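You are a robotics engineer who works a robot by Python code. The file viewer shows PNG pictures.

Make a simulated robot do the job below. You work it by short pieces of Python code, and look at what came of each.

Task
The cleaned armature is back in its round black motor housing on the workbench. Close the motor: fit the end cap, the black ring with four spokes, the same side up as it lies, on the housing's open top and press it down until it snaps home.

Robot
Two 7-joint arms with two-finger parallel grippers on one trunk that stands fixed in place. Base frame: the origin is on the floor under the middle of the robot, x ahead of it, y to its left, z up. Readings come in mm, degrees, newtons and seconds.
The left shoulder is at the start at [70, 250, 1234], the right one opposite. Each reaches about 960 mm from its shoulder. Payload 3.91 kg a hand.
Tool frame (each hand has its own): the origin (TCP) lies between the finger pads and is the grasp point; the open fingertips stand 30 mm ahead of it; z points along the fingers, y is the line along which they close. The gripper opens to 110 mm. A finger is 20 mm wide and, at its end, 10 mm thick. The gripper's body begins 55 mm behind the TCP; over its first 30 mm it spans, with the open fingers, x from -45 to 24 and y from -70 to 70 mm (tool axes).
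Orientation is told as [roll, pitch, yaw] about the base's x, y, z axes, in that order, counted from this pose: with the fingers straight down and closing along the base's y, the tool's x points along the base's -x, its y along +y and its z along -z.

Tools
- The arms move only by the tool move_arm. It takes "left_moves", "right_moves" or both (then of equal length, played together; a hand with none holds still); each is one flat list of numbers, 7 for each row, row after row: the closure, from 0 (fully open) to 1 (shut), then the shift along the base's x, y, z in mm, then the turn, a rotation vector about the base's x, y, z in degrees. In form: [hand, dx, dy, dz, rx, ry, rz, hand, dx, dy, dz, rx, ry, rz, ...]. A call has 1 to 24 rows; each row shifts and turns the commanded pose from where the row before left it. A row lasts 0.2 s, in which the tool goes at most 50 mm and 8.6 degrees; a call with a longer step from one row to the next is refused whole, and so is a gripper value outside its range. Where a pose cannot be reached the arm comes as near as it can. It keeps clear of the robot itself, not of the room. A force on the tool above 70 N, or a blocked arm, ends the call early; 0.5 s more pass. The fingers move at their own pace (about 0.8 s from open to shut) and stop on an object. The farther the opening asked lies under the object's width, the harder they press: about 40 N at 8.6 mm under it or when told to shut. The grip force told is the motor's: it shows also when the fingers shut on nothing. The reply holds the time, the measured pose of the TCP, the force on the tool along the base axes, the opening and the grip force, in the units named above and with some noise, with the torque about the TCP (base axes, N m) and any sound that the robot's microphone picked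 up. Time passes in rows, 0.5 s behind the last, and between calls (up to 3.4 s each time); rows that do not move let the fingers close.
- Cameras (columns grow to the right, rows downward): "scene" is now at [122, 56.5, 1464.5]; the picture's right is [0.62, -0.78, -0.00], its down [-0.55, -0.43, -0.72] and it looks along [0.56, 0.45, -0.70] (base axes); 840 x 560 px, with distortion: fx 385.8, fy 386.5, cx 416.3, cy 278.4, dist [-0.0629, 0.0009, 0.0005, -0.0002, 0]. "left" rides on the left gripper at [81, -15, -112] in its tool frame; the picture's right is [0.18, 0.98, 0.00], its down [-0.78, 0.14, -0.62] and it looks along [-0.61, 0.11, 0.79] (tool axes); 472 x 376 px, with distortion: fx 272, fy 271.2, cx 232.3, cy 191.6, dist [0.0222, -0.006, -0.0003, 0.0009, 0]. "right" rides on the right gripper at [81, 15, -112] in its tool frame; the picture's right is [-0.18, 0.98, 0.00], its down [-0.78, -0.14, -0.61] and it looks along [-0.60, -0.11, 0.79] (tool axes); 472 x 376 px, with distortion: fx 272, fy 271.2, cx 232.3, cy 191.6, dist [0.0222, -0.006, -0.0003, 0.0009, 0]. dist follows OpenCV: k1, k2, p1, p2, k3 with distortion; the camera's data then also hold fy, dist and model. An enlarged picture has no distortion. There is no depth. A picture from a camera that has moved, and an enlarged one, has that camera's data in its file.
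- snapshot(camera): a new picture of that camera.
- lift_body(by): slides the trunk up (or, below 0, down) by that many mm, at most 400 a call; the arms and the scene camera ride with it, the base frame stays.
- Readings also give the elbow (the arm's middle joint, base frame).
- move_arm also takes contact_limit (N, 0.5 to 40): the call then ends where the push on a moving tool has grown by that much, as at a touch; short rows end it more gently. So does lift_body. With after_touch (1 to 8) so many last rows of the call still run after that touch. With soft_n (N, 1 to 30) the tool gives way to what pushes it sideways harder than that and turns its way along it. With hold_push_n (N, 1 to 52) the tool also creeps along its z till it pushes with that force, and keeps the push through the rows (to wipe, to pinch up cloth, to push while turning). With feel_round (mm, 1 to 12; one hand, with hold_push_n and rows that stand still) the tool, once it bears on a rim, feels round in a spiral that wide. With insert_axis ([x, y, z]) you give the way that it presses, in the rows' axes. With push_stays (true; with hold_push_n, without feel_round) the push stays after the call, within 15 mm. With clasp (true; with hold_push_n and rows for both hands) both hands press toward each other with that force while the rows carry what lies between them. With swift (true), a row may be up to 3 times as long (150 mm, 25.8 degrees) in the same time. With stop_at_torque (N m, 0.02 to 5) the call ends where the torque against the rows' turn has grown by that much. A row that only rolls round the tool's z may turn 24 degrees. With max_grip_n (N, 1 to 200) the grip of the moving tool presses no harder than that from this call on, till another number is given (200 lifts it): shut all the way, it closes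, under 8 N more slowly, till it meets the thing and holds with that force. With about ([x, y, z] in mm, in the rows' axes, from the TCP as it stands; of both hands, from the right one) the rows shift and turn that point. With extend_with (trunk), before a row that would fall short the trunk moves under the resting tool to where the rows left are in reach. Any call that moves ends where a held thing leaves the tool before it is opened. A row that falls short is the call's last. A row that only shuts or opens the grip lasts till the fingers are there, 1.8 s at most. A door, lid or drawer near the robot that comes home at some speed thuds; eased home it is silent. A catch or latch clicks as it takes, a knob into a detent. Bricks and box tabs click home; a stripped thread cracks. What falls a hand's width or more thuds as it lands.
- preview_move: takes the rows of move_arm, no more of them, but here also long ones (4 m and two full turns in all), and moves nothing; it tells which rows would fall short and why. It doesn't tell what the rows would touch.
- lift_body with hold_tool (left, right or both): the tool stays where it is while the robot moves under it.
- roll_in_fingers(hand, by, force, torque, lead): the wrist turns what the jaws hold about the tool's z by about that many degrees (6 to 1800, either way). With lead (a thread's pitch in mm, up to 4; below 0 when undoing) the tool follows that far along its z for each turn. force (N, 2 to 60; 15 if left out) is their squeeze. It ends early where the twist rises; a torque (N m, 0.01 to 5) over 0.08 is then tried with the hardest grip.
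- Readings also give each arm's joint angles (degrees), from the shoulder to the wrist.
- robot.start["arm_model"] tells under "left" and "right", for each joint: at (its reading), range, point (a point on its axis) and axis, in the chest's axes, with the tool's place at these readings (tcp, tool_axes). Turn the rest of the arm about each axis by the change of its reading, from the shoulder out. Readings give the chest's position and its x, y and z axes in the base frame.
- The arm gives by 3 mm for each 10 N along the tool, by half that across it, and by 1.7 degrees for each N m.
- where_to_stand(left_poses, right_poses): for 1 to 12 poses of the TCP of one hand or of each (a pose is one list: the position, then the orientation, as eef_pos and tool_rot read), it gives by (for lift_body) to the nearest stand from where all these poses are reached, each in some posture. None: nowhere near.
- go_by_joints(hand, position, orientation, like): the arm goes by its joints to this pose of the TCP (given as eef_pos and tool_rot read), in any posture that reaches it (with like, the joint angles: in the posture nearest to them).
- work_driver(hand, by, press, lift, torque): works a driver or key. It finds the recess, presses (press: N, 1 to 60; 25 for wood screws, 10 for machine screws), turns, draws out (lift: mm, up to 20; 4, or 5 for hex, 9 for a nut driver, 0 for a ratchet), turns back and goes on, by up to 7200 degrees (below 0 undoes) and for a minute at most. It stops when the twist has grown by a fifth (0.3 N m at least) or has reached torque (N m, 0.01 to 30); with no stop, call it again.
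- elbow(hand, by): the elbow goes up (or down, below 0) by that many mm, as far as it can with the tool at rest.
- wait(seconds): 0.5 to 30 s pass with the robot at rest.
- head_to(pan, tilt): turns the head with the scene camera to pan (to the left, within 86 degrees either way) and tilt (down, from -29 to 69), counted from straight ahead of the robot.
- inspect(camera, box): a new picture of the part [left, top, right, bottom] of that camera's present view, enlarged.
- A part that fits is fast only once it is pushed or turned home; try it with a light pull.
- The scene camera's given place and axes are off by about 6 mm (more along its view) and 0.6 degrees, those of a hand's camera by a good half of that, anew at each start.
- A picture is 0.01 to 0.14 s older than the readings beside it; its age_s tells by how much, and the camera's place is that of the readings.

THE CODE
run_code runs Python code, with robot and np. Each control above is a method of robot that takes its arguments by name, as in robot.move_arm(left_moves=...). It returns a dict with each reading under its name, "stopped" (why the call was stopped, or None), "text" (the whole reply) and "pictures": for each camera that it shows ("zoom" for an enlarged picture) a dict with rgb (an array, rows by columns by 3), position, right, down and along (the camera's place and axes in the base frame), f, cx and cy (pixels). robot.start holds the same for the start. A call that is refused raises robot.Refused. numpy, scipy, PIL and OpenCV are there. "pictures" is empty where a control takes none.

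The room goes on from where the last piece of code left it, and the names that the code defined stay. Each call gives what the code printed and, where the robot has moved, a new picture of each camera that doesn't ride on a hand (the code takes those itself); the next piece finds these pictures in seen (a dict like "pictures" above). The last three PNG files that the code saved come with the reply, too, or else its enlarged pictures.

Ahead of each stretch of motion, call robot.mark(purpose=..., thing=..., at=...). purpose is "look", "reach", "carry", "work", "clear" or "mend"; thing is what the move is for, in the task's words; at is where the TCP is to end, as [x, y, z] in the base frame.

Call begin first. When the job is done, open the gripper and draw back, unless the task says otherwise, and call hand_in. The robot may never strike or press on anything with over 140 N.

Request:
begin()

```text
The code runs in /workdir/runs/start0.
clock: 0.0
left_eef_pos: [409.6, 520.2, 1195.3]
left_tool_rot: [-0.1, 0.0, 0.0]
left_wrist_force: [0.2, -0.1, 0.0]
left_wrist_torque: [0.05, -0.01, 0.03]
left_opening: 110.1
left_finger_force: 0.1
left_joint angles: [16.8, 108.4, -5.7, 113.7, 110.8, -93.3, 20.6]
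left_elbow: [53.1, 630.4, 1358.8]
right_eef_pos: [496.0, 72.3, 1264.6]
right_tool_rot: [-0.1, -0.1, 0.0]
right_wrist_force: [-0.8, -0.2, 0.5]
right_wrist_torque: [0.01, 0.03, 0.03]
right_opening: 109.8
right_finger_force: 0.1
right_joint angles: [113.0, 8.9, -84.2, 89.9, -67.1, 98.8, -96.0]
right_elbow: [437.6, -293.0, 1390.4]
trunk travel left (down, up): [-669.0, 271.0]
chest position: [3.3, 2.7, 1233.8]
chest axes: [[1.0, 0.0, -0.003], [0.0, 1.0, -0.002], [0.003, 0.002, 1.0]]
head pan, tilt: [38.4, 44.0]
at 0 s; pictures: scene
```

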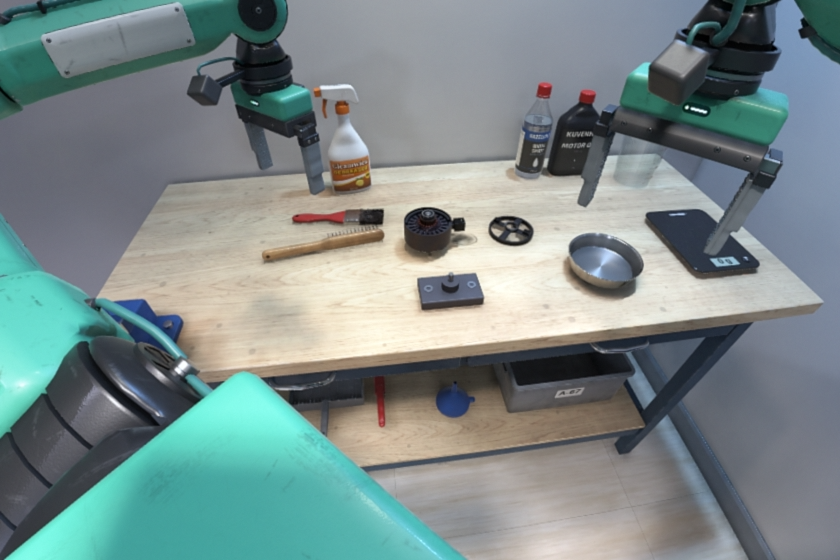

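```python
import numpy as np
from PIL import Image
print(robot.start.keys())
p=robot.start['pictures']['scene']
print({k:v for k,v in p.items() if k!='rgb'})
r=robot.inspect(camera='scene',box=[390,185,550,275])
z=r['pictures']['zoom']; print({k:v for k,v in z.items() if k!='rgb'}, z['rgb'].shape)
z0=z
r=robot.inspect(camera='scene',box=[395,195,475,260]); zh=r['pictures']['zoom']
r=robot.inspect(camera='scene',box=[475,205,545,255]); zc=r['pictures']['zoom']
print(robot.start['arm_model'])
```

```text
dict_keys(['stopped', 'text', 'clock', 'left_eef_pos', 'left_tool_rot', 'left_wrist_force', 'left_wrist_torque', 'left_opening', 'left_finger_force', 'left_joint angles', 'left_elbow', 'right_eef_pos', 'right_tool_rot', 'right_wrist_force', 'right_wrist_torque', 'right_opening', 'right_finger_force', 'right_joint angles', 'right_elbow', 'trunk travel left (down, up)', 'chest position', 'chest axes', 'head pan, tilt', 'pictures', 'arm_model'])
{'position': array([ 122. ,   56.5, 1464.5]), 'right': array([ 6.216e-01, -7.833e-01, -3.000e-04]), 'down': array([-0.5468, -0.4336, -0.7162]), 'along': array([ 0.5609,  0.4454, -0.6979]), 'f': 385.8, 'cx': 416.3, 'cy': 278.4, 'fy': 386.5, 'dist': array([-0.0629,  0.0009,  0.0005, -0.0002,  0.    ]), 'model': 'radial', 'age_s': 0.022}
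{'position': array([ 122. ,   56.5, 1464.5]), 'right': array([ 6.216e-01, -7.833e-01, -3.000e-04]), 'down': array([-0.5468, -0.4336, -0.7162]), 'along': array([ 0.5609,  0.4454, -0.6979]), 'f': 2003.8, 'cx': 137.2, 'cy': 536.1, 'age_s': 0.022} (564, 840, 3)
{'left': {'at': [16.82, 108.44, -5.75, 113.71, 110.82, -93.27, 20.64], 'range': [[-66.0, 170.0], [-23.0, 147.0], [-147.0, 147.0], [2.0, 144.0], [-164.0, 164.0], [-115.0, 115.0], [-172.0, 172.0]], 'point': [[66.2, 171.9, 0.9], [66.2, 247.5, 1.0], [55.2, 361.3, 37.6], [48.8, 627.4, 126.8], [165.6, 603.2, 141.2], [400.5, 514.5, 156.5], [400.8, 514.7, 101.5]], 'axis': [[0.0, -1.0, -0.002], [0.9563, -0.0006, 0.2923], [0.0925, -0.9481, -0.3044], [0.1802, 0.3166, -0.9313], [-0.9338, 0.3526, -0.0608], [-0.353, -0.9356, -0.0047], [-0.0051, -0.0031, 1.0]], 'slides': [False, False, False, False, False, False, False], 'tcp': [401.5, 515.1, -33.5], 'tool_axes': [[-1.0, 0.0005, -0.0051], [0.0005, 1.0, 0.0031], [0.0051, 0.0031, -1.0]]}, 'right': {'at': [113.04, 8.89, -84.16, 89.89, -67.12, 98.82, -95.98], 'range': [[-66.0, 170.0], [-23.0, 147.0], [-147.0, 147.0], [2.0, 144.0], [-164.0, 164.0], [-115.0, 115.0], [-172.0, 172.0]], 'point': [[66.3, -176.9, 0.2], [66.3, -252.5, 0.0], [175.2, -271.1, 46.7], [431.5, -294.9, 158.8], [461.8, -181.8, 185.1], [487.7, 65.4, 224.6], [488.0, 65.5, 169.6]], 'axis': [[0.0, -1.0, -0.002], [0.3941, 0.0018, -0.919], [0.908, -0.1553, 0.3891], [-0.4066, -0.1024, 0.9079], [0.1029, 0.9822, 0.1569], [-0.9945, 0.105, -0.0052], [0.0056, 0.0031, -1.0]], 'slides': [False, False, False, False, False, False, False], 'tcp': [488.8, 65.9, 34.6], 'tool_axes': [[-1.0, 0.0009, -0.0056], [0.0009, 1.0, 0.0031], [0.0056, 0.0031, -1.0]]}}
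at 0 s; pictures: 002_zoom.png, 003_zoom.png, 004_zoom.png
```

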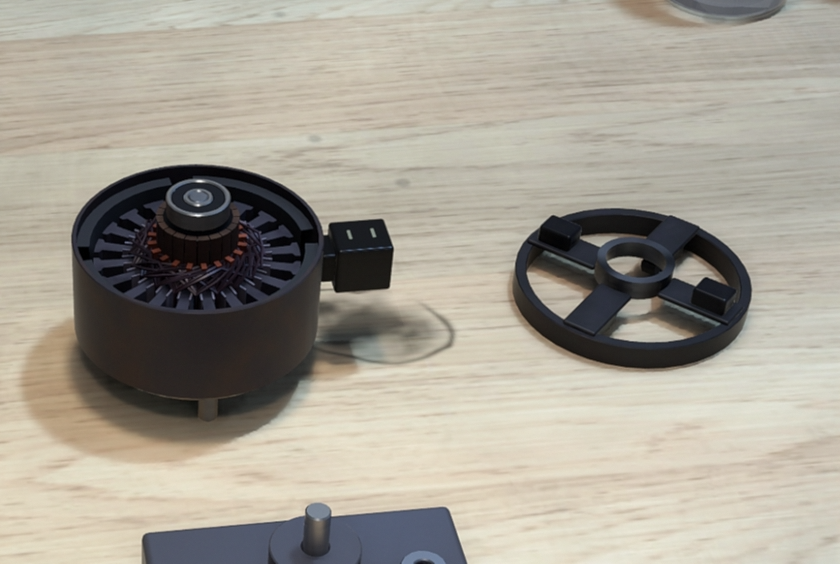

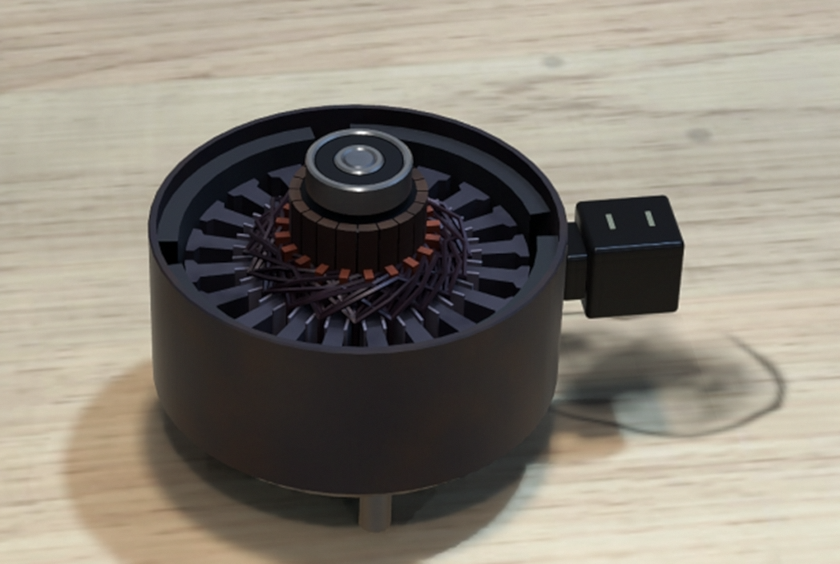

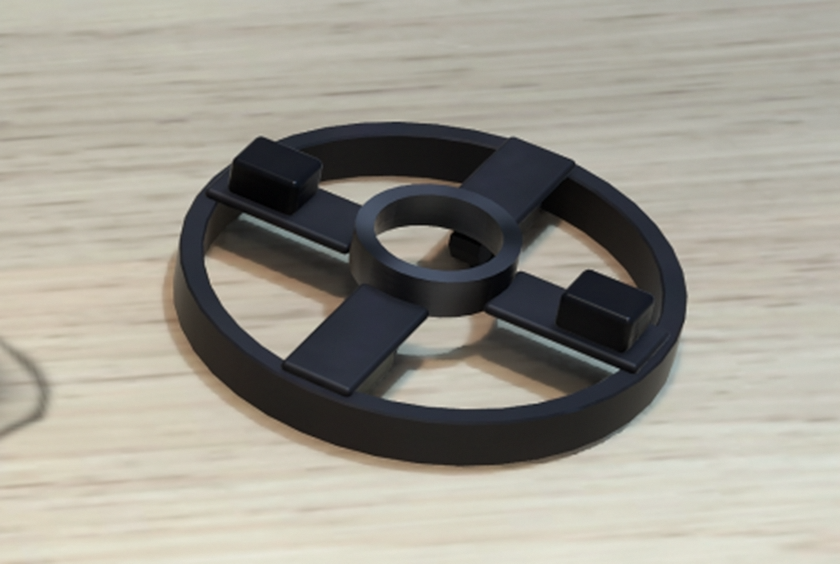

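```python
L0=robot.snapshot(camera='left')['pictures']['left']
R0=robot.snapshot(camera='right')['pictures']['right']
for p in (L0,R0): print({k:v for k,v in p.items() if k!='rgb'})
Image.fromarray(L0['rgb']).resize((944,752),Image.LANCZOS).save('L0.png')
Image.fromarray(R0['rgb']).resize((944,752),Image.LANCZOS).save('R0.png')
```

```text
{'position': array([ 328.3,  504.3, 1307.7]), 'right': array([-1.78e-01,  9.84e-01, -7.00e-04]), 'down': array([0.7759, 0.1408, 0.615 ]), 'along': array([ 0.6052,  0.1089, -0.7885]), 'f': 272.0, 'cx': 232.3, 'cy': 191.6, 'fy': 271.2, 'dist': array([ 0.0222, -0.006 , -0.0003,  0.0009,  0.    ]), 'model': 'radial', 'age_s': 0.025}
{'position': array([ 414.8,   86.7, 1377. ]), 'right': array([ 0.1793,  0.9838, -0.0013]), 'down': array([ 0.7759, -0.1406,  0.615 ]), 'along': array([ 0.6048, -0.1113, -0.7885]), 'f': 272.0, 'cx': 232.3, 'cy': 191.6, 'fy': 271.2, 'dist': array([ 0.0222, -0.006 , -0.0003,  0.0009,  0.    ]), 'model': 'radial', 'age_s': 0.042}
at 0 s; pictures: L0.png, R0.png
```

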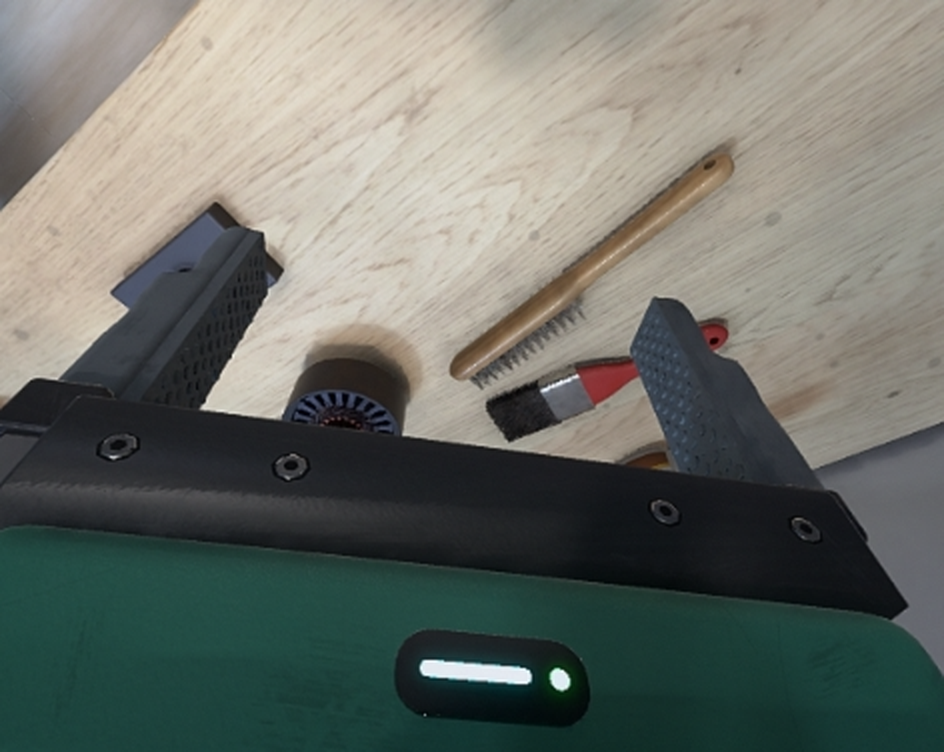

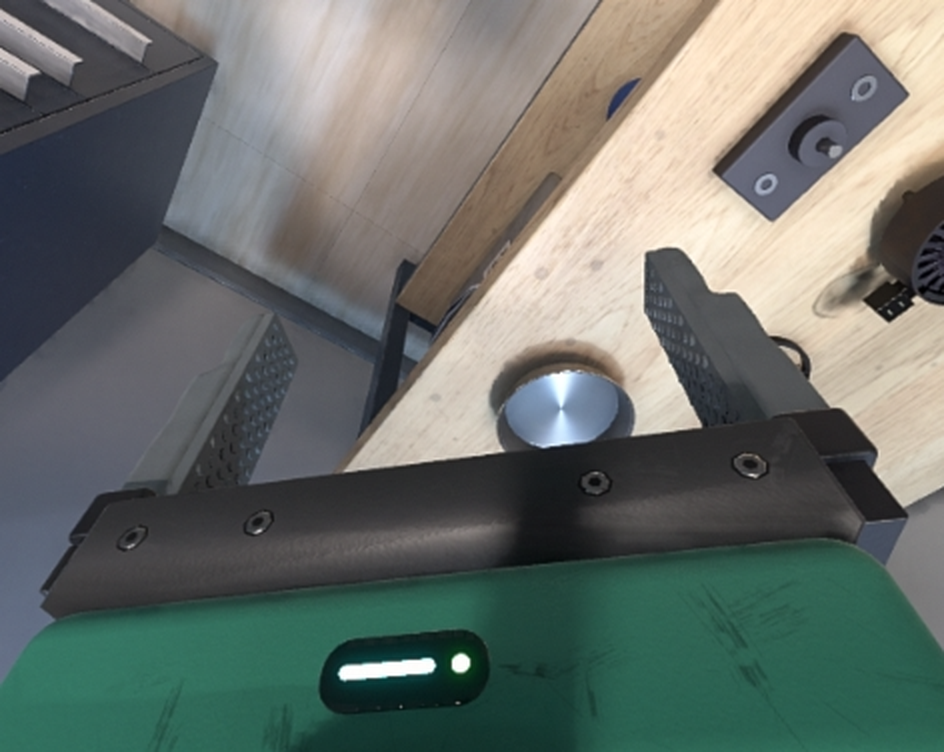

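```python
import cv2
def ray(p,u,v):
    fy=p.get('fy',p['f'])
    if 'dist' in p and p['dist'] is not None:
        K=np.array([[p['f'],0,p['cx']],[0,fy,p['cy']],[0,0,1]])
        x,y=cv2.undistortPoints(np.array([[[u,v]]],float),K,np.array(p['dist'],float))[0,0]
    else:
        x,y=(u-p['cx'])/p['f'],(v-p['cy'])/fy
    d=x*np.array(p['right'])+y*np.array(p['down'])+np.array(p['along'])
    return np.array(p['position'],float),d/np.linalg.norm(d)
def onz(p,u,v,z):
    o,d=ray(p,u,v); return o+d*(z-o[2])/d[2]
def proj(p,X):
    X=np.atleast_2d(X)-np.array(p['position'])
    x=X@p['right']/(X@p['along']); y=X@p['down']/(X@p['along'])
    if 'dist' in p and p['dist'] is not None:
        k1,k2,p1,p2,k3=p['dist']; r2=x*x+y*y; s=1+k1*r2+k2*r2*r2+k3*r2**3
        x,y=x*s+2*p1*x*y+p2*(r2+2*x*x), y*s+p1*(r2+2*y*y)+2*p2*x*y
    return np.c_[x*p['f']+p['cx'],y*p.get('fy',p['f'])+p['cy']]
def tri(obs):
    A=np.zeros((3,3));b=np.zeros(3);rs=[]
    for p,u,v in obs:
        o,d=ray(p,u,v);M=np.eye(3)-np.outer(d,d);A+=M;b+=M@o;rs.append((o,d))
    X=np.linalg.solve(A,b)
    return X,[round(float(np.linalg.norm(np.cross(X-o,d))),1) for o,d in rs]
zf=robot.inspect(camera='scene',box=[405,255,495,315])['pictures']['zoom']
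zfr=robot.inspect(camera='right',box=[345,5,472,125])['pictures']['zoom']
zhl=robot.inspect(camera='left',box=[130,160,220,225])['pictures']['zoom']
```

```text
at 0 s; pictures: 007_zoom.png, 008_zoom.png, 009_zoom.png
```

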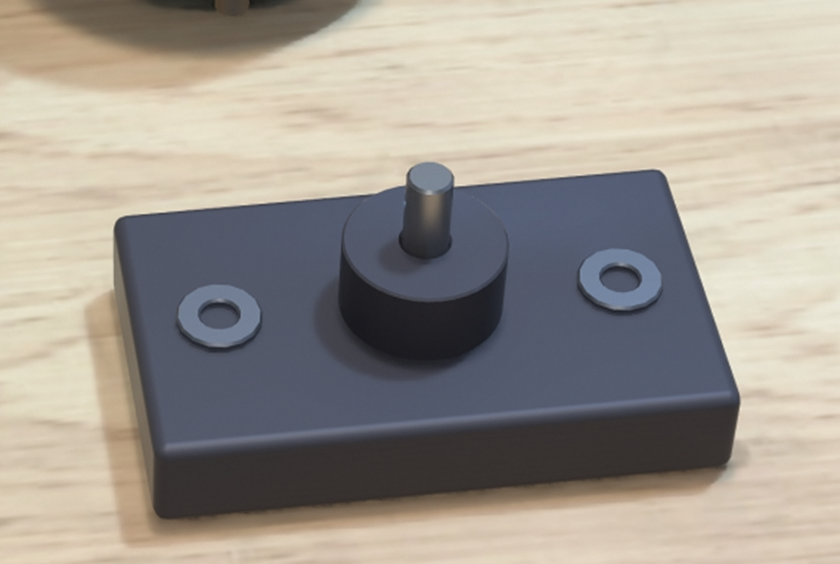

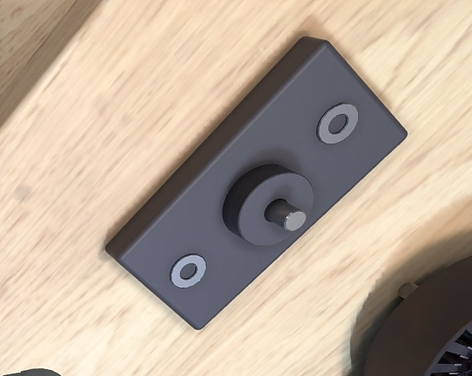

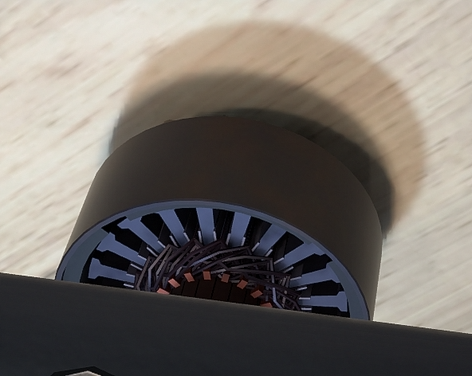

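```python
print(tri([(zf,219.5,315),(zfr,338,123)]))
print(tri([(zf,620,277),(zfr,188.5,271)]))
print(tri([(zf,430,178),(zfr,294,220)]))
print('bottom corner',tri([(zf,158,518),(zfr,304,37)]))
print('bottom corner',tri([(zf,731,464),(zfr,105,247)]))
S0=robot.start['pictures']['scene']
print('brush hole',tri([(S0,297.5,218),(L0,716/2,339/2)]))
print('brush hole',tri([(S0,268,254),(L0,710/2,165/2)]))
```

```text
(array([541.97345121, 357.92994834, 931.6639074 ]), [2.4, 2.4])
(array([597.64911495, 296.71916805, 937.77114391]), [2.0, 2.0])
(array([570.2305362 , 327.17460777, 967.51259175]), [2.7, 2.7])
bottom corner (array([508.20757819, 347.84698233, 906.3193699 ]), [1.9, 1.9])
bottom corner (array([585.27069985, 260.59562356, 917.25197058]), [0.8, 0.8])
brush hole (array([540.23949515, 755.5390349 , 924.08818991]), [1.2, 1.2])
brush hole (array([404.8587371 , 677.61145884, 943.4776537 ]), [0.5, 0.5])
at 0 s; pictures: none, as the robot has not moved
```

```python
from scipy.optimize import least_squares
def fitc(p,pts,z):
    P=np.array([onz(p,u,v,z)[:2] for u,v in pts])
    f=lambda q: np.linalg.norm(P-q[:2],axis=1)-q[2]
    s=least_squares(f,[*P.mean(0),30]); return s.x.round(1),np.abs(s.fun).max().round(2)
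ZB=915
cap_bot=[(176,325),(215,388),(290,435),(380,459),(470,465),(560,451),(640,408),(680,350)]
cap_top=[(180,250),(200,190),(300,132),(400,122),(490,135),(600,180),(660,230),(686,290),(660,360),(560,412),(470,424),(380,416),(290,388),(210,325)]
hub_top=[(354,232),(380,195),(430,183),(490,199),(522,240),(500,272),(450,282),(390,268)]
hub_in=[(373,230),(400,202),(440,197),(485,213),(503,240),(480,264),(440,269),(395,254)]
print('cap bottom',fitc(zc,cap_bot,ZB))
for h in (8,9,10,11,12): print(h,fitc(zc,cap_top,ZB+h))
for h in (12,14,16,18,20): print('hub',h,fitc(zc,hub_top,ZB+h),fitc(zc,hub_in,ZB+h))
h_top=[(149,220),(175,160),(250,118),(350,104),(450,119),(530,162),(567,230),(540,295),(460,340),(370,353),(270,338),(185,290)]
h_bot=[(155,385),(200,445),(280,483),(370,495),(460,481),(530,438)]
b_top=[(305,160),(325,135),(358,128),(395,137),(413,162),(395,187),(358,195),(322,186)]
for h in (50,55,60,65,70,75): print('housing top',h,fitc(zh,h_top,ZB+h))
for h in (10,15,20,25): print('housing bot',h,fitc(zh,h_bot,ZB+h))
for h in (70,75,80,85,90): print('bearing',h,fitc(zh,b_top,ZB+h))
print('leg',onz(zh,375,524,ZB))
hl=[(57,275),(80,238),(130,209),(190,201),(250,209),(310,236),(355,281),(368,315)]
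for h in (50,55,60,65,70,75): print('housing top L',h,fitc(zhl,hl,ZB+h))
```

```text
cap bottom (array([821.8, 332.2,  52.9]), np.float64(1.28))
8 (array([824.8, 332.4,  52.1]), np.float64(1.3))
9 (array([823.5, 331.9,  52. ]), np.float64(1.29))
10 (array([822.2, 331.4,  51.9]), np.float64(1.29))
11 (array([820.9, 330.9,  51.8]), np.float64(1.29))
12 (array([819.6, 330.3,  51.7]), np.float64(1.29))
hub 12 (array([831.6, 334.7,  17.2]), np.float64(0.71)) (array([831.5, 334.6,  12.9]), np.float64(0.67))
hub 14 (array([829. , 333.6,  17.2]), np.float64(0.7)) (array([828.9, 333.6,  12.8]), np.float64(0.67))
hub 16 (array([826.3, 332.6,  17.1]), np.float64(0.7)) (array([826.2, 332.5,  12.8]), np.float64(0.67))
hub 18 (array([823.7, 331.6,  17. ]), np.float64(0.7)) (array([823.6, 331.5,  12.7]), np.float64(0.67))
hub 20 (array([821. , 330.5,  17. ]), np.float64(0.7)) (array([820.9, 330.4,  12.7]), np.float64(0.66))
housing top 50 (array([681.8, 468.5,  53.2]), np.float64(1.39))
housing top 55 (array([676.2, 464.4,  52.7]), np.float64(1.38))
housing top 60 (array([670.6, 460.3,  52.2]), np.float64(1.36))
housing top 65 (array([665. , 456.2,  51.6]), np.float64(1.35))
housing top 70 (array([659.4, 452. ,  51.1]), np.float64(1.33))
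housing top 75 (array([653.8, 447.9,  50.6]), np.float64(1.32))
housing bot 10 (array([677.7, 464.1,  53.5]), np.float64(0.54))
housing bot 15 (array([672.6, 460.4,  53. ]), np.float64(0.53))
housing bot 20 (array([667.4, 456.6,  52.5]), np.float64(0.53))
housing bot 25 (array([662.3, 452.8,  52. ]), np.float64(0.52))
bearing 70 (array([680.1, 467.4,  14. ]), np.float64(0.61))
bearing 75 (array([674.3, 463.1,  13.9]), np.float64(0.6))
bearing 80 (array([668.5, 458.9,  13.7]), np.float64(0.59))
bearing 85 (array([662.7, 454.6,  13.6]), np.float64(0.59))
bearing 90 (array([656.9, 450.3,  13.4]), np.float64(0.58))
leg [638.09321385 428.59907036 915.        ]
housing top L 50 (array([667.6, 457.2,  51.6]), np.float64(0.22))
housing top L 55 (array([662.7, 457.9,  50.8]), np.float64(0.21))
housing top L 60 (array([657.7, 458.5,  50.1]), np.float64(0.21))
housing top L 65 (array([652.8, 459.2,  49.3]), np.float64(0.21))
housing top L 70 (array([647.8, 459.9,  48.5]), np.float64(0.2))
housing top L 75 (array([642.9, 460.6,  47.8]), np.float64(0.2))
at 0 s; pictures: none, as the robot has not moved
```

```python
def bright(p,name,g=0.5,scale=1,box=None):
    a=p['rgb'] if isinstance(p,dict) else p
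    a=(255*(np.asarray(a,float)/255)**g).clip(0,255).astype(np.uint8)
    im=Image.fromarray(a)
    if box: im=im.crop(box)
    if scale!=1: im=im.resize((int(im.width*scale),int(im.height*scale)),Image.BICUBIC)
    im.save(name)
def avg(cam,box,n=4):
    ps=[robot.inspect(camera=cam,box=box)['pictures']['zoom'] for _ in range(n)]
    p=dict(ps[-1]); p['rgb']=np.mean([q['rgb'].astype(float) for q in ps],0); return p
zc2=avg('scene',[484,211,538,249]); zh2=avg('scene',[399,202,469,256])
bright(zc2,'c.png',0.5,1.5); bright(zh2,'h.png',0.5,1.5)
print(zc2['rgb'].shape,zh2['rgb'].shape)
for p in (zc,zc2,zh,zh2): print(p['f'],p['cx'],p['cy'],p['along'],p.get('fy'))
```

```text
(564, 840, 3) (564, 840, 3)
4295.8 -631.4 824.6 [ 0.5609  0.4454 -0.6979] None
5203.8 -865.7 938.6 [ 0.5609  0.4454 -0.6979] None
3332.8 257.7 722.7 [ 0.5609  0.4454 -0.6979] None
4016.9 234.3 796.8 [ 0.5609  0.4454 -0.6979] None
at 0 s; pictures: c.png, h.png
```

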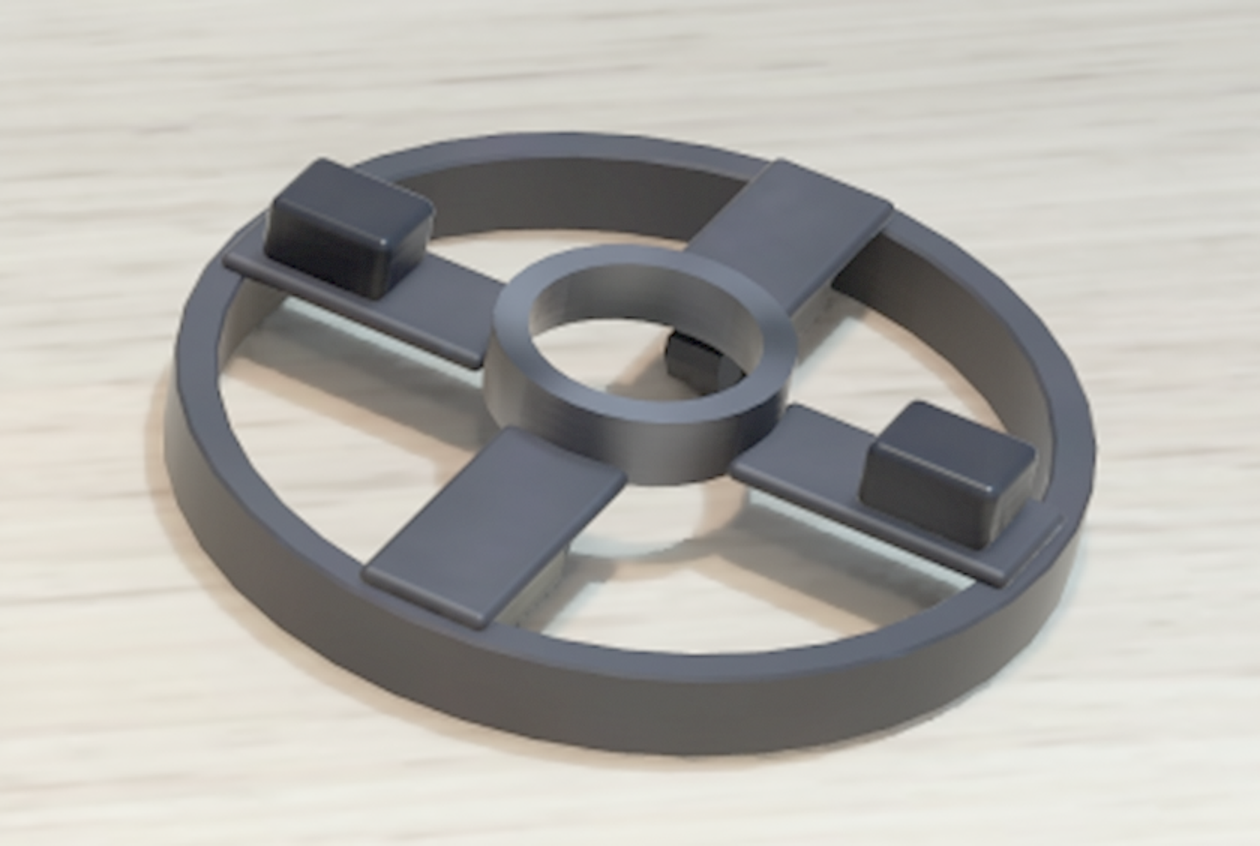

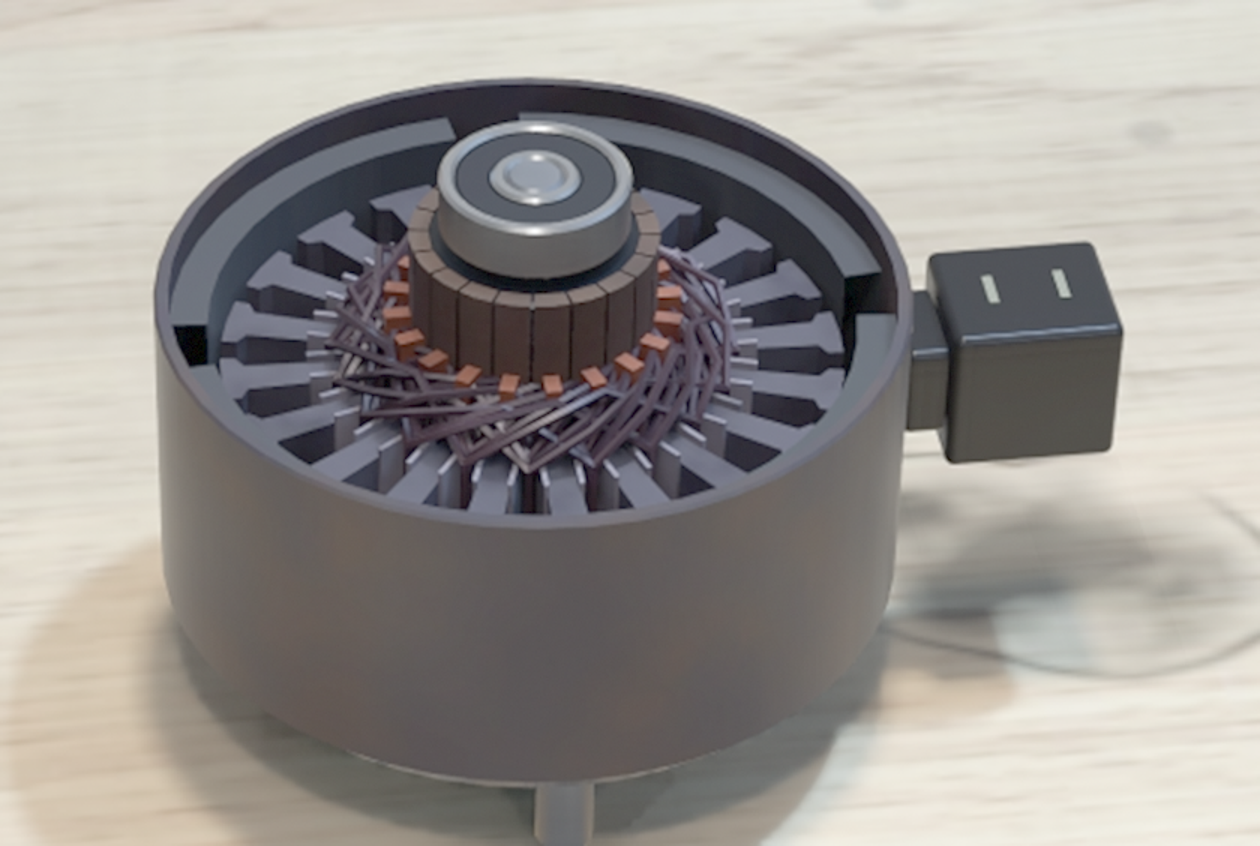

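```python
def S(pts,s=1.5): return [((u+0.5)/s-0.5,(v+0.5)/s-0.5) for u,v in pts]
def contour(p,th=110):
    g=p['rgb'].mean(2).astype(np.uint8); m=(g<th).astype(np.uint8)
    cs,_=cv2.findContours(m,cv2.RETR_EXTERNAL,cv2.CHAIN_APPROX_NONE)
    return max(cs,key=cv2.contourArea)[:,0,:].astype(float)
cc=contour(zc2,110)
top=[q for q in cc if (q[1]<200 and (250<q[0]<490)) or (q[0]>620 and q[1]<290) or (q[0]<145 and 170<q[1]<230)]
bot=[q for q in contour(zc2,80) if q[1]>400 and q[0]>200]
print('cap bot',fitc(zc2,bot,ZB))
for h in (9,10,11,12): print('cap top',h,fitc(zc2,top,ZB+h))
cin=S([(217,370),(240,290),(400,182),(560,156),(740,178),(900,238),(1000,320),(1052,440),(940,612),(720,655),(500,623),(340,548),(250,460)])
for h in (10,11): print('cap in top',h,fitc(zc2,cin,ZB+h))
ho=S([(493,325),(520,275),(570,251),(630,244),(700,256),(770,298),(797,355),(770,402),(680,424),(590,411),(520,372)])
hi=S([(529,322),(560,279),(630,263),(710,279),(765,340),(735,387),(670,401),(590,387),(545,355)])
for h in (17,18,19,20): print('hub',h,fitc(zc2,ho,ZB+h),fitc(zc2,hi,ZB+h))
ch=contour(zh2,110)
top=[q for q in ch if q[1]<180 and q[0]<600]
near=S([(157,310),(200,410),(300,485),(420,520),(540,529),(680,513),(800,458),(880,385),(910,300)])
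for h in (55,60,65): print('h top',h,fitc(zh2,top[::20]+near,ZB+h),fitc(zh2,top,ZB+h))
bt=S([(437,180),(465,137),(535,120),(605,138),(634,182),(605,222),(535,240),(465,222)])
for h in (75,80,85): print('bearing',h,fitc(zh2,bt,ZB+h))
def circ(c,r,n=90): 
    a=np.linspace(0,2*np.pi,n); return np.c_[c[0]+r*np.cos(a),c[1]+r*np.sin(a),np.full(n,c[2])]
def overlay(p,curves,name,g=0.5,scale=1.5):
    a=(255*(np.asarray(p['rgb'],float)/255)**g).clip(0,255).astype(np.uint8)
    a=cv2.resize(a,None,fx=scale,fy=scale,interpolation=cv2.INTER_CUBIC)
    cols=[(255,0,0),(0,255,0),(0,128,255),(255,255,0),(255,0,255),(0,255,255)]
    for i,c in enumerate(curves):
        uv=(proj(p,c)+0.5)*scale-0.5
        cv2.polylines(a,[np.round(uv*16).astype(np.int32)],False,cols[i%6],1,cv2.LINE_AA,4)
    Image.fromarray(a).save(name)
def topview(p,c,z,name,half=65,res=8,g=0.5):
    n=int(2*half*res); ii,jj=np.mgrid[0:n,0:n]
    X=np.c_[(c[0]+half-ii.ravel()/res),(c[1]+half-jj.ravel()/res),np.full(n*n,z)]
    uv=proj(p,X).astype(np.float32).reshape(n,n,2)
    a=(255*(np.asarray(p['rgb'],float)/255)**g).clip(0,255).astype(np.uint8)
    Image.fromarray(cv2.remap(a,uv[...,0],uv[...,1],cv2.INTER_CUBIC)).save(name)
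topview(zc2,(822,332),ZB+12,'tc.png')
topview(zh2,(668,458),ZB+62,'th.png')
```

```text
cap bot (array([820.9, 330.3,  50.9]), np.float64(0.88))
cap top 9 (array([824. , 331.7,  51.7]), np.float64(0.32))
cap top 10 (array([822.7, 331.1,  51.6]), np.float64(0.32))
cap top 11 (array([821.4, 330.6,  51.5]), np.float64(0.32))
cap top 12 (array([820.1, 330.1,  51.4]), np.float64(0.32))
cap in top 10 (array([822.5, 330.6,  47.1]), np.float64(0.57))
cap in top 11 (array([821.2, 330.1,  47. ]), np.float64(0.57))
hub 17 (array([824.7, 331.9,  17.1]), np.float64(0.3)) (array([825.2, 331.9,  13.2]), np.float64(0.24))
hub 18 (array([823.4, 331.4,  17. ]), np.float64(0.29)) (array([823.9, 331.4,  13.2]), np.float64(0.24))
hub 19 (array([822.1, 330.9,  17. ]), np.float64(0.29)) (array([822.6, 330.9,  13.2]), np.float64(0.24))
hub 20 (array([820.8, 330.3,  17. ]), np.float64(0.29)) (array([821.3, 330.4,  13.1]), np.float64(0.24))
h top 55 (array([675.7, 464.1,  52.7]), np.float64(1.22)) (array([676.1, 464.1,  52.5]), np.float64(0.35))
h top 60 (array([670.1, 460. ,  52.2]), np.float64(1.21)) (array([670.5, 460. ,  52. ]), np.float64(0.34))
h top 65 (array([664.5, 455.9,  51.6]), np.float64(1.2)) (array([664.9, 455.9,  51.4]), np.float64(0.34))
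bearing 75 (array([674.6, 463.3,  13.8]), np.float64(0.44))
bearing 80 (array([668.7, 459. ,  13.7]), np.float64(0.43))
bearing 85 (array([662.9, 454.7,  13.5]), np.float64(0.43))
at 0 s; pictures: tc.png, th.png
```

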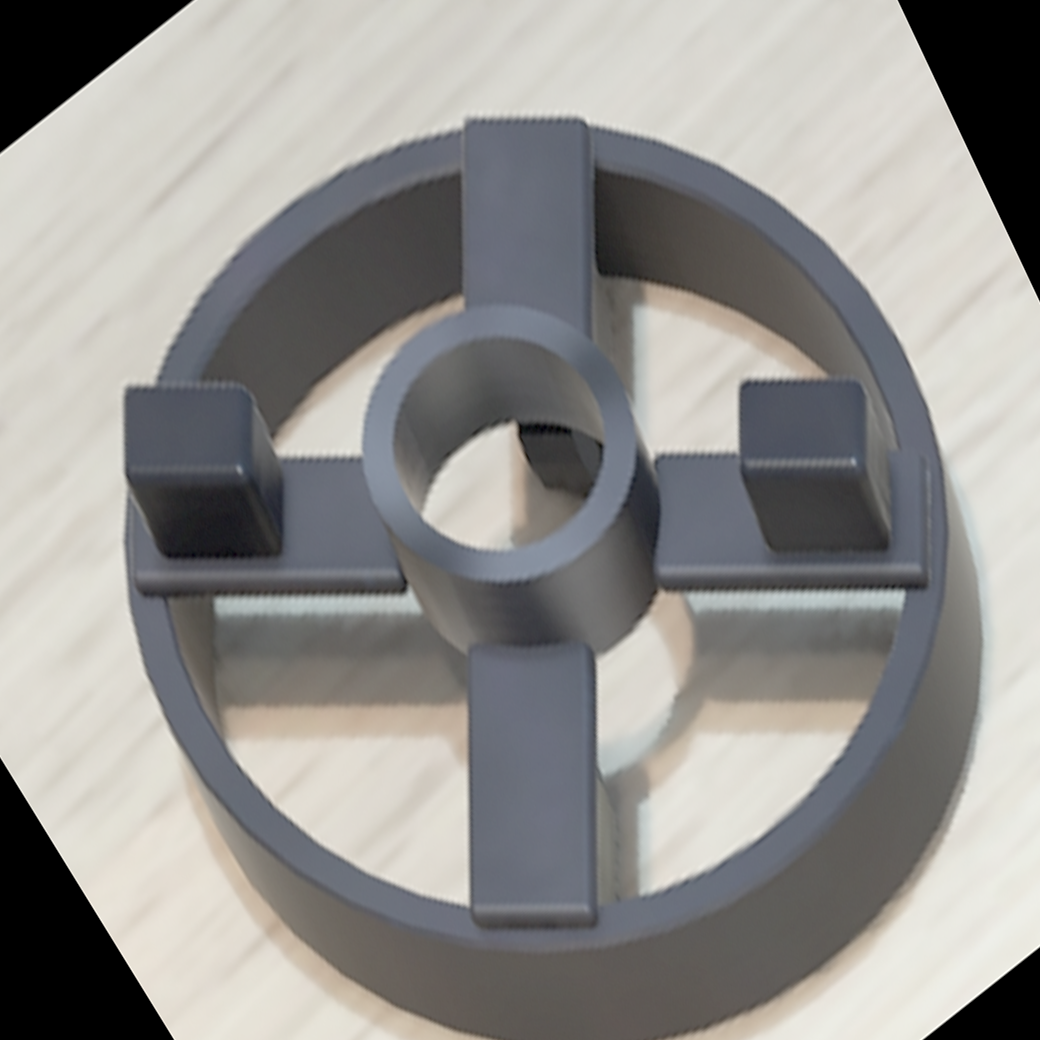

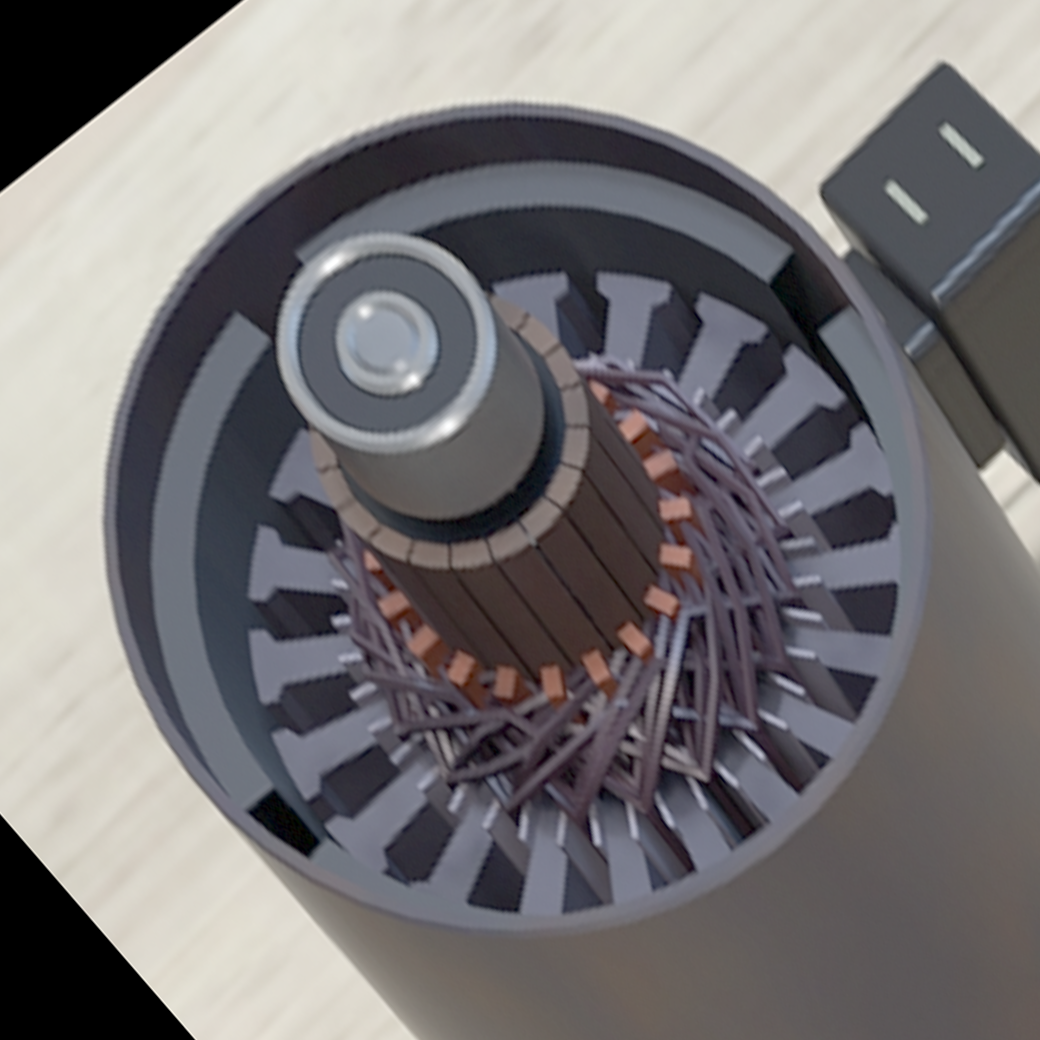

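```python
from scipy.spatial.transform import Rotation as Rot
def rows(d,rot=(0,0,0),g0=0,g1=None,n=None,vmax=42,wmax=7.5):
    d=np.array(d,float);rot=np.array(rot,float);g1=g0 if g1 is None else g1
    def prof(n):
        w=np.array([min(1,(i+0.7)/2.2,(n-i-0.3)/2.2) for i in range(n)]);return w/w.sum()
    if n is None:
        n=1
        while prof(n).max()*np.linalg.norm(d)>vmax or prof(n).max()*np.linalg.norm(rot)>wmax: n+=1
    w=prof(n);s=np.cumsum(w);out=[]
    for i in range(n): out+=[float(np.clip(g0+(g1-g0)*s[i],0,1)),*map(float,d*w[i]),*map(float,rot*w[i])]
    return out
for nm,(u,v) in dict(bottle=(528,174),oil=(570,171),glass=(634,180),spray=(351,187),bowl=(603,275)).items(): print(nm,onz(S0,u,v,920).round())
print(robot.preview_move(left_moves=[0,230,-105,-85,0,0,50, 0.4,175,-86,-85,0,0,40, 0.4,0,0,-65,0,0,0, 1,0,0,100,0,0,0, 1,-152,128,0,0,0,0,1,0,0,-40,0,0,0])['text'])
```

```text
bottle [1089.  419.  920.]
oil [1184.  332.  920.]
glass [1256.  168.  920.]
spray [726. 760. 920.]
bowl [808. 107. 920.]
left hand would fall short: row 2, 3, 4, 5 (row 2: joint 1, 2 at its end (1 is at the shoulder); short by 96.0 mm and 18.0 degrees; another posture of the arm reaches the last pose; with extend_with the robot looks for a place from which the rows are in reach)
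at 0 s; pictures: scene
```

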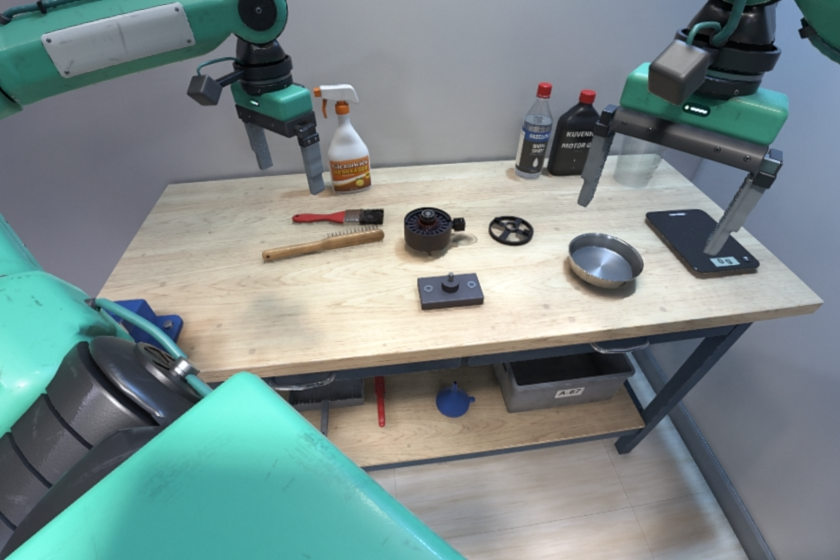

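```python
for yaw in (90,45,0,-45,-90):
    print(yaw,robot.preview_move(left_moves=[0,230,-105,-85,0,0,yaw*.55, 0.4,175,-86,-85,0,0,yaw*.45, 0.4,0,0,-65,0,0,0, 1,0,0,100,0,0,0, 1,-152,128,0,0,0,0,1,0,0,-40,0,0,0])['text'])
for yaw in (90,-90):
    print(robot.where_to_stand(left_poses=[[815,330,960,0,0,yaw],[815,330,1060,0,0,yaw],[663,458,1020,0,0,yaw]])['text'])
for yaw in (90,45,0,-90):
    print('R',yaw,robot.preview_move(right_moves=[0,320,258,-240,0,0,yaw, 0.4,0,0,-65,0,0,0, 1,0,0,100,0,0,0, 1,-152,128,0,0,0,0,1,0,0,-40,0,0,0])['text'])
```

```text
90 left hand would fall short: row 2, 3, 4, 5 (row 2: joint 1, 2 at its end (1 is at the shoulder); short by 96.0 mm and 18.0 degrees; another posture of the arm reaches the last pose; with extend_with the robot looks for a place from which the rows are in reach)
45 left hand would fall short: row 2, 3, 4, 5 (row 2: joint 1, 2 at its end (1 is at the shoulder); short by 96.0 mm and 9.0 degrees; another posture of the arm reaches the last pose; with extend_with the robot looks for a place from which the rows are in reach)
0 left hand would fall short: row 2, 3, 4, 5 (row 2: joint 1, 2 at its end (1 is at the shoulder); short by 96.0 mm and 0.0 degrees; another posture of the arm reaches the last pose; with extend_with the robot looks for a place from which the rows are in reach)
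-45 left hand would fall short: row 2, 3, 4, 5 (row 2: joint 1, 2 at its end (1 is at the shoulder); short by 96.0 mm and 9.0 degrees; another posture of the arm reaches the last pose; with extend_with the robot looks for a place from which the rows are in reach)
-90 left hand would fall short: row 2, 3, 4, 5 (row 2: joint 1, 2 at its end (1 is at the shoulder); short by 96.0 mm and 18.0 degrees; another posture of the arm reaches the last pose; with extend_with the robot looks for a place from which the rows are in reach)
by: None
by: None
R 90 right hand would fall short: row 1, 2, 3, 4, 5 (row 1: joint 2, 7 at its end (1 is at the shoulder); short by 227.0 mm and 43.0 degrees; no clear posture reaches the last pose from here; with extend_with the robot looks for a place from which the rows are in reach)
R 45 right hand would fall short: row 1, 2, 3, 4, 5 (row 1: joint 2 at its end (1 is at the shoulder); short by 221.0 mm and 21.0 degrees; no clear posture reaches the last pose from here; with extend_with the robot looks for a place from which the rows are in reach)
R 0 right hand would fall short: row 1, 2, 3, 4, 5 (row 1: joint 2 at its end (1 is at the shoulder); short by 221.0 mm and 0.0 degrees; no clear posture reaches the last pose from here; with extend_with the robot looks for a place from which the rows are in reach)
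R -90 right hand would fall short: row 1, 2, 3, 4, 5 (row 1: joint 2 at its end (1 is at the shoulder); short by 221.0 mm and 42.0 degrees; no clear posture reaches the last pose from here; with extend_with the robot looks for a place from which the rows are in reach)
at 0 s; pictures: scene
```

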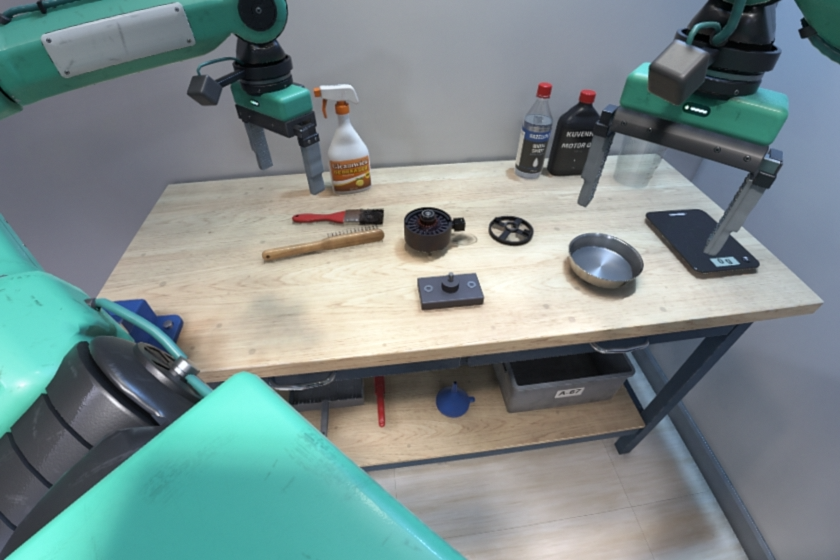

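```python
AM=robot.start['arm_model']['left']
CP=np.array(robot.start['chest position']); CA=np.array(robot.start['chest axes']).T
def fk(q,cp=None,pts=False):
    cp=CP if cp is None else cp
    R=np.eye(3);t=np.zeros(3);P=[]
    for i in range(7):
        a=np.array(AM['axis'][i]);a=a/np.linalg.norm(a);p=np.array(AM['point'][i])
        P.append(cp+CA@(R@p+t))
        Ri=Rot.from_rotvec(a*np.radians(q[i]-AM['at'][i])).as_matrix()
        t=t+R@(p-Ri@p);R=R@Ri
    X=cp+CA@(R@np.array(AM['tcp'])+t);RR=CA@R@np.array(AM['tool_axes']).T
    return (X,RR,P) if pts else (X,RR)
R00=np.diag([-1.,1,-1])
def toolR(rpy): return Rot.from_euler('xyz',rpy,degrees=True).as_matrix()@R00
lo,hi_=np.array(AM['range']).T
def ik(X,rpy,q0,cp=None,w=0.01):
    Rt=toolR(rpy);q0=np.array(q0,float)
    def f(q):
        x,R=fk(q,cp);return np.r_[x-X,5*np.degrees(Rot.from_matrix(R@Rt.T).as_rotvec()),w*(q-q0)]
    s=least_squares(f,np.clip(q0,lo+1,hi_-1),bounds=(lo,hi_));return s.x,np.linalg.norm(s.fun[:6])
np.set_printoptions(suppress=True,precision=2,linewidth=150)
print(fk(AM['at'],pts=True))
for X in ([815,330,960],[815,330,1040],[800,325,970],[663,458,1020],[640,415,1110]):
    for yaw in (90,-90):
        q,e=ik(np.array(X),[0,0,yaw],[70,40,-60,50,90,-80,0]);print(X,yaw,q,round(e,2),fk(q,pts=True)[2][3])
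for X in ([822,331,955],[815,330,960],[810,327,965],[800,325,970],[790,320,975],[780,320,975],[815,330,1040],[663,458,1020]):
    print(X,[robot.where_to_stand(left_poses=[[*X,0,0,yaw]])['text'] for yaw in (90,0,-90)])
```

```text
(array([ 404.7 ,  517.73, 1198.07]), array([[-1.,  0.,  0.],
       [ 0.,  1.,  0.],
       [-0.,  0., -1.]]), [array([  69.5 ,  174.6 , 1234.16]), array([  69.5 ,  250.2 , 1234.11]), array([  58.61,  364.08, 1270.51]), array([  52.48,  630.35, 1359.2 ]), array([ 169.32,  606.18, 1373.3 ]), array([ 404.27,  517.51, 1388.07]), array([ 404.4 ,  517.6 , 1333.07])])
[815, 330, 960] 90 [ 78.8   19.65 -70.59  29.88  71.3  -88.46  98.68] 0.0 [ 446.63  367.09 1166.31]
[815, 330, 960] -90 [ 80.28  20.05 -76.77  29.86  76.93 -86.94 -80.9 ] 0.01 [ 447.3   369.19 1174.17]
[815, 330, 1040] 90 [ 84.22  21.07 -69.8   33.05  71.81 -95.17 100.19] 0.0 [ 448.35  376.6  1202.82]
[815, 330, 1040] -90 [ 85.93  21.55 -76.27  33.03  77.66 -93.43 -79.35] 0.01 [ 448.14  379.15 1212.05]
[800, 325, 970] 90 [ 77.35  23.69 -68.7   39.69  70.25 -91.13 103.64] 0.0 [ 435.88  393.96 1159.41]
[800, 325, 970] -90 [ 79.92  24.41 -76.86  39.67  77.29 -88.58 -75.63] 0.0 [ 436.92  397.89 1173.5 ]
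[663, 458, 1020] 90 [ 69.93  53.24 -61.21  76.64  75.41 -99.11 109.22] 0.0 [ 310.88  560.29 1156.3 ]
[663, 458, 1020] -90 [ 75.51  54.7  -70.55  76.63  80.13 -95.33 -69.96] 0.0 [ 309.85  565.89 1178.97]
[640, 415, 1110] 90 [  77.29   53.36  -60.62   84.46   80.19 -108.1   117.58] 0.0 [ 318.2   560.87 1188.2 ]
[640, 415, 1110] -90 [  81.57   54.58  -67.38   84.45   83.42 -105.12  -61.97] 0.0 [ 314.83  565.6  1205.65]
[822, 331, 955] ['by: None', 'by: None', 'by: None']
[815, 330, 960] ['by: None', 'by: None', 'by: None']
[810, 327, 965] ['by: None', 'by: None', 'by: None']
[800, 325, 970] ['by: None', 'by: None', 'by: None']
[790, 320, 975] ['by: 0.0', 'by: 0.0', 'by: 0.0']
[780, 320, 975] ['by: 0.0', 'by: 0.0', 'by: 0.0']
[815, 330, 1040] ['by: None', 'by: None', 'by: None']
[663, 458, 1020] ['by: 0.0', 'by: 0.0', 'by: 0.0']
at 0 s; pictures: scene
```

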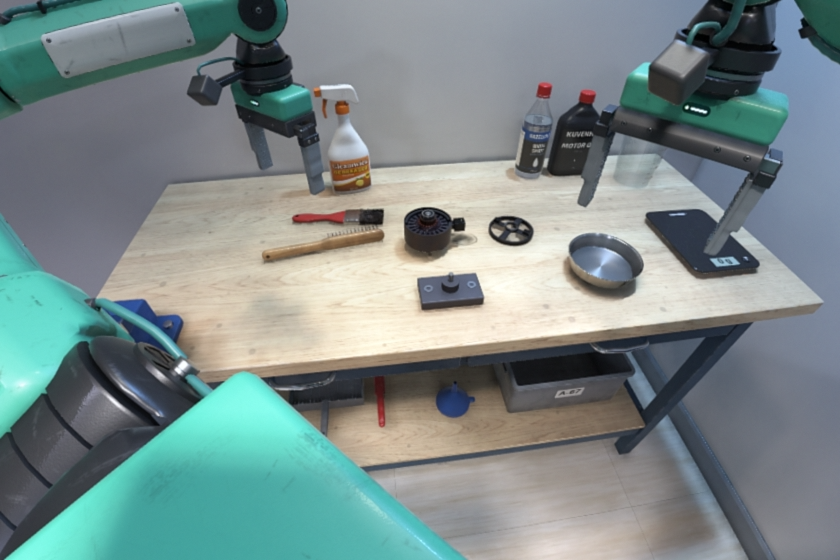

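```python
P0=np.array(robot.start['left_eef_pos'])
def prev(wps,p0=None,y0=0):
    p=P0 if p0 is None else np.array(p0);y=y0;m=[]
    for w in wps:
        d=np.array(w[:3])-p;m+=[0,*map(float,d),0,0,float(w[3]-y)];p=np.array(w[:3]);y=w[3]
    return robot.preview_move(left_moves=m)['text']
for wps in ([[640,415,1110,50]],[[700,380,1080,60]],[[750,350,1050,70]],
  [[500,470,1090,30],[640,415,1080,50],[805,325,1020,90],[805,325,965,90]],
  [[430,450,1050,30],[640,380,1050,50],[805,325,1020,90],[805,325,965,90]],
  [[450,350,1080,30],[640,330,1050,50],[805,325,1020,90],[805,325,965,90]],
  [[410,520,950,30],[640,380,950,50],[805,325,965,90],[815,330,960,90],[825,332,955,90]],
  [[410,520,750,30],[640,380,750,50],[805,325,965,90],[815,330,960,90],[825,332,955,90]],
  [[700,520,1100,30],[740,450,1080,50],[805,325,1020,90],[805,325,965,90]],
  ):
    print(wps,'\n   ',prev(wps))
```

```text
[[640, 415, 1110, 50]] 
    every row is in reach
[[700, 380, 1080, 60]] 
    every row is in reach
[[750, 350, 1050, 70]] 
    left hand would fall short: row 1 (row 1: joint 1, 2 at its end (1 is at the shoulder); short by 23.0 mm and 4.0 degrees; another posture of the arm reaches the last pose; with extend_with the robot looks for a place from which the rows are in reach)
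[[500, 470, 1090, 30], [640, 415, 1080, 50], [805, 325, 1020, 90], [805, 325, 965, 90]] 
    left hand would fall short: row 3, 4 (row 3: joint 1, 2 at its end (1 is at the shoulder); short by 89.0 mm and 18.0 degrees; another posture of the arm reaches the last pose; with extend_with the robot looks for a place from which the rows are in reach)
[[430, 450, 1050, 30], [640, 380, 1050, 50], [805, 325, 1020, 90], [805, 325, 965, 90]] 
    left hand would fall short: row 3, 4 (row 3: joint 1, 2 at its end (1 is at the shoulder); short by 89.0 mm and 20.0 degrees; another posture of the arm reaches the last pose; with extend_with the robot looks for a place from which the rows are in reach)
[[450, 350, 1080, 30], [640, 330, 1050, 50], [805, 325, 1020, 90], [805, 325, 965, 90]] 
    left hand would fall short: row 3, 4 (row 3: joint 1, 2 at its end (1 is at the shoulder); short by 93.0 mm and 22.0 degrees; another posture of the arm reaches the last pose; with extend_with the robot looks for a place from which the rows are in reach)
[[410, 520, 950, 30], [640, 380, 950, 50], [805, 325, 965, 90], [815, 330, 960, 90], [825, 332, 955, 90]] 
    every row is in reach
[[410, 520, 750, 30], [640, 380, 750, 50], [805, 325, 965, 90], [815, 330, 960, 90], [825, 332, 955, 90]] 
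    every row is in reach
[[700, 520, 1100, 30], [740, 450, 1080, 50], [805, 325, 1020, 90], [805, 325, 965, 90]] 
    left hand would fall short: row 3, 4 (row 3: joint 1, 2 at its end (1 is at the shoulder); short by 128.0 mm and 33.0 degrees; another posture of the arm reaches the last pose; with extend_with the robot looks for a place from which the rows are in reach)
at 0 s; pictures: scene
```

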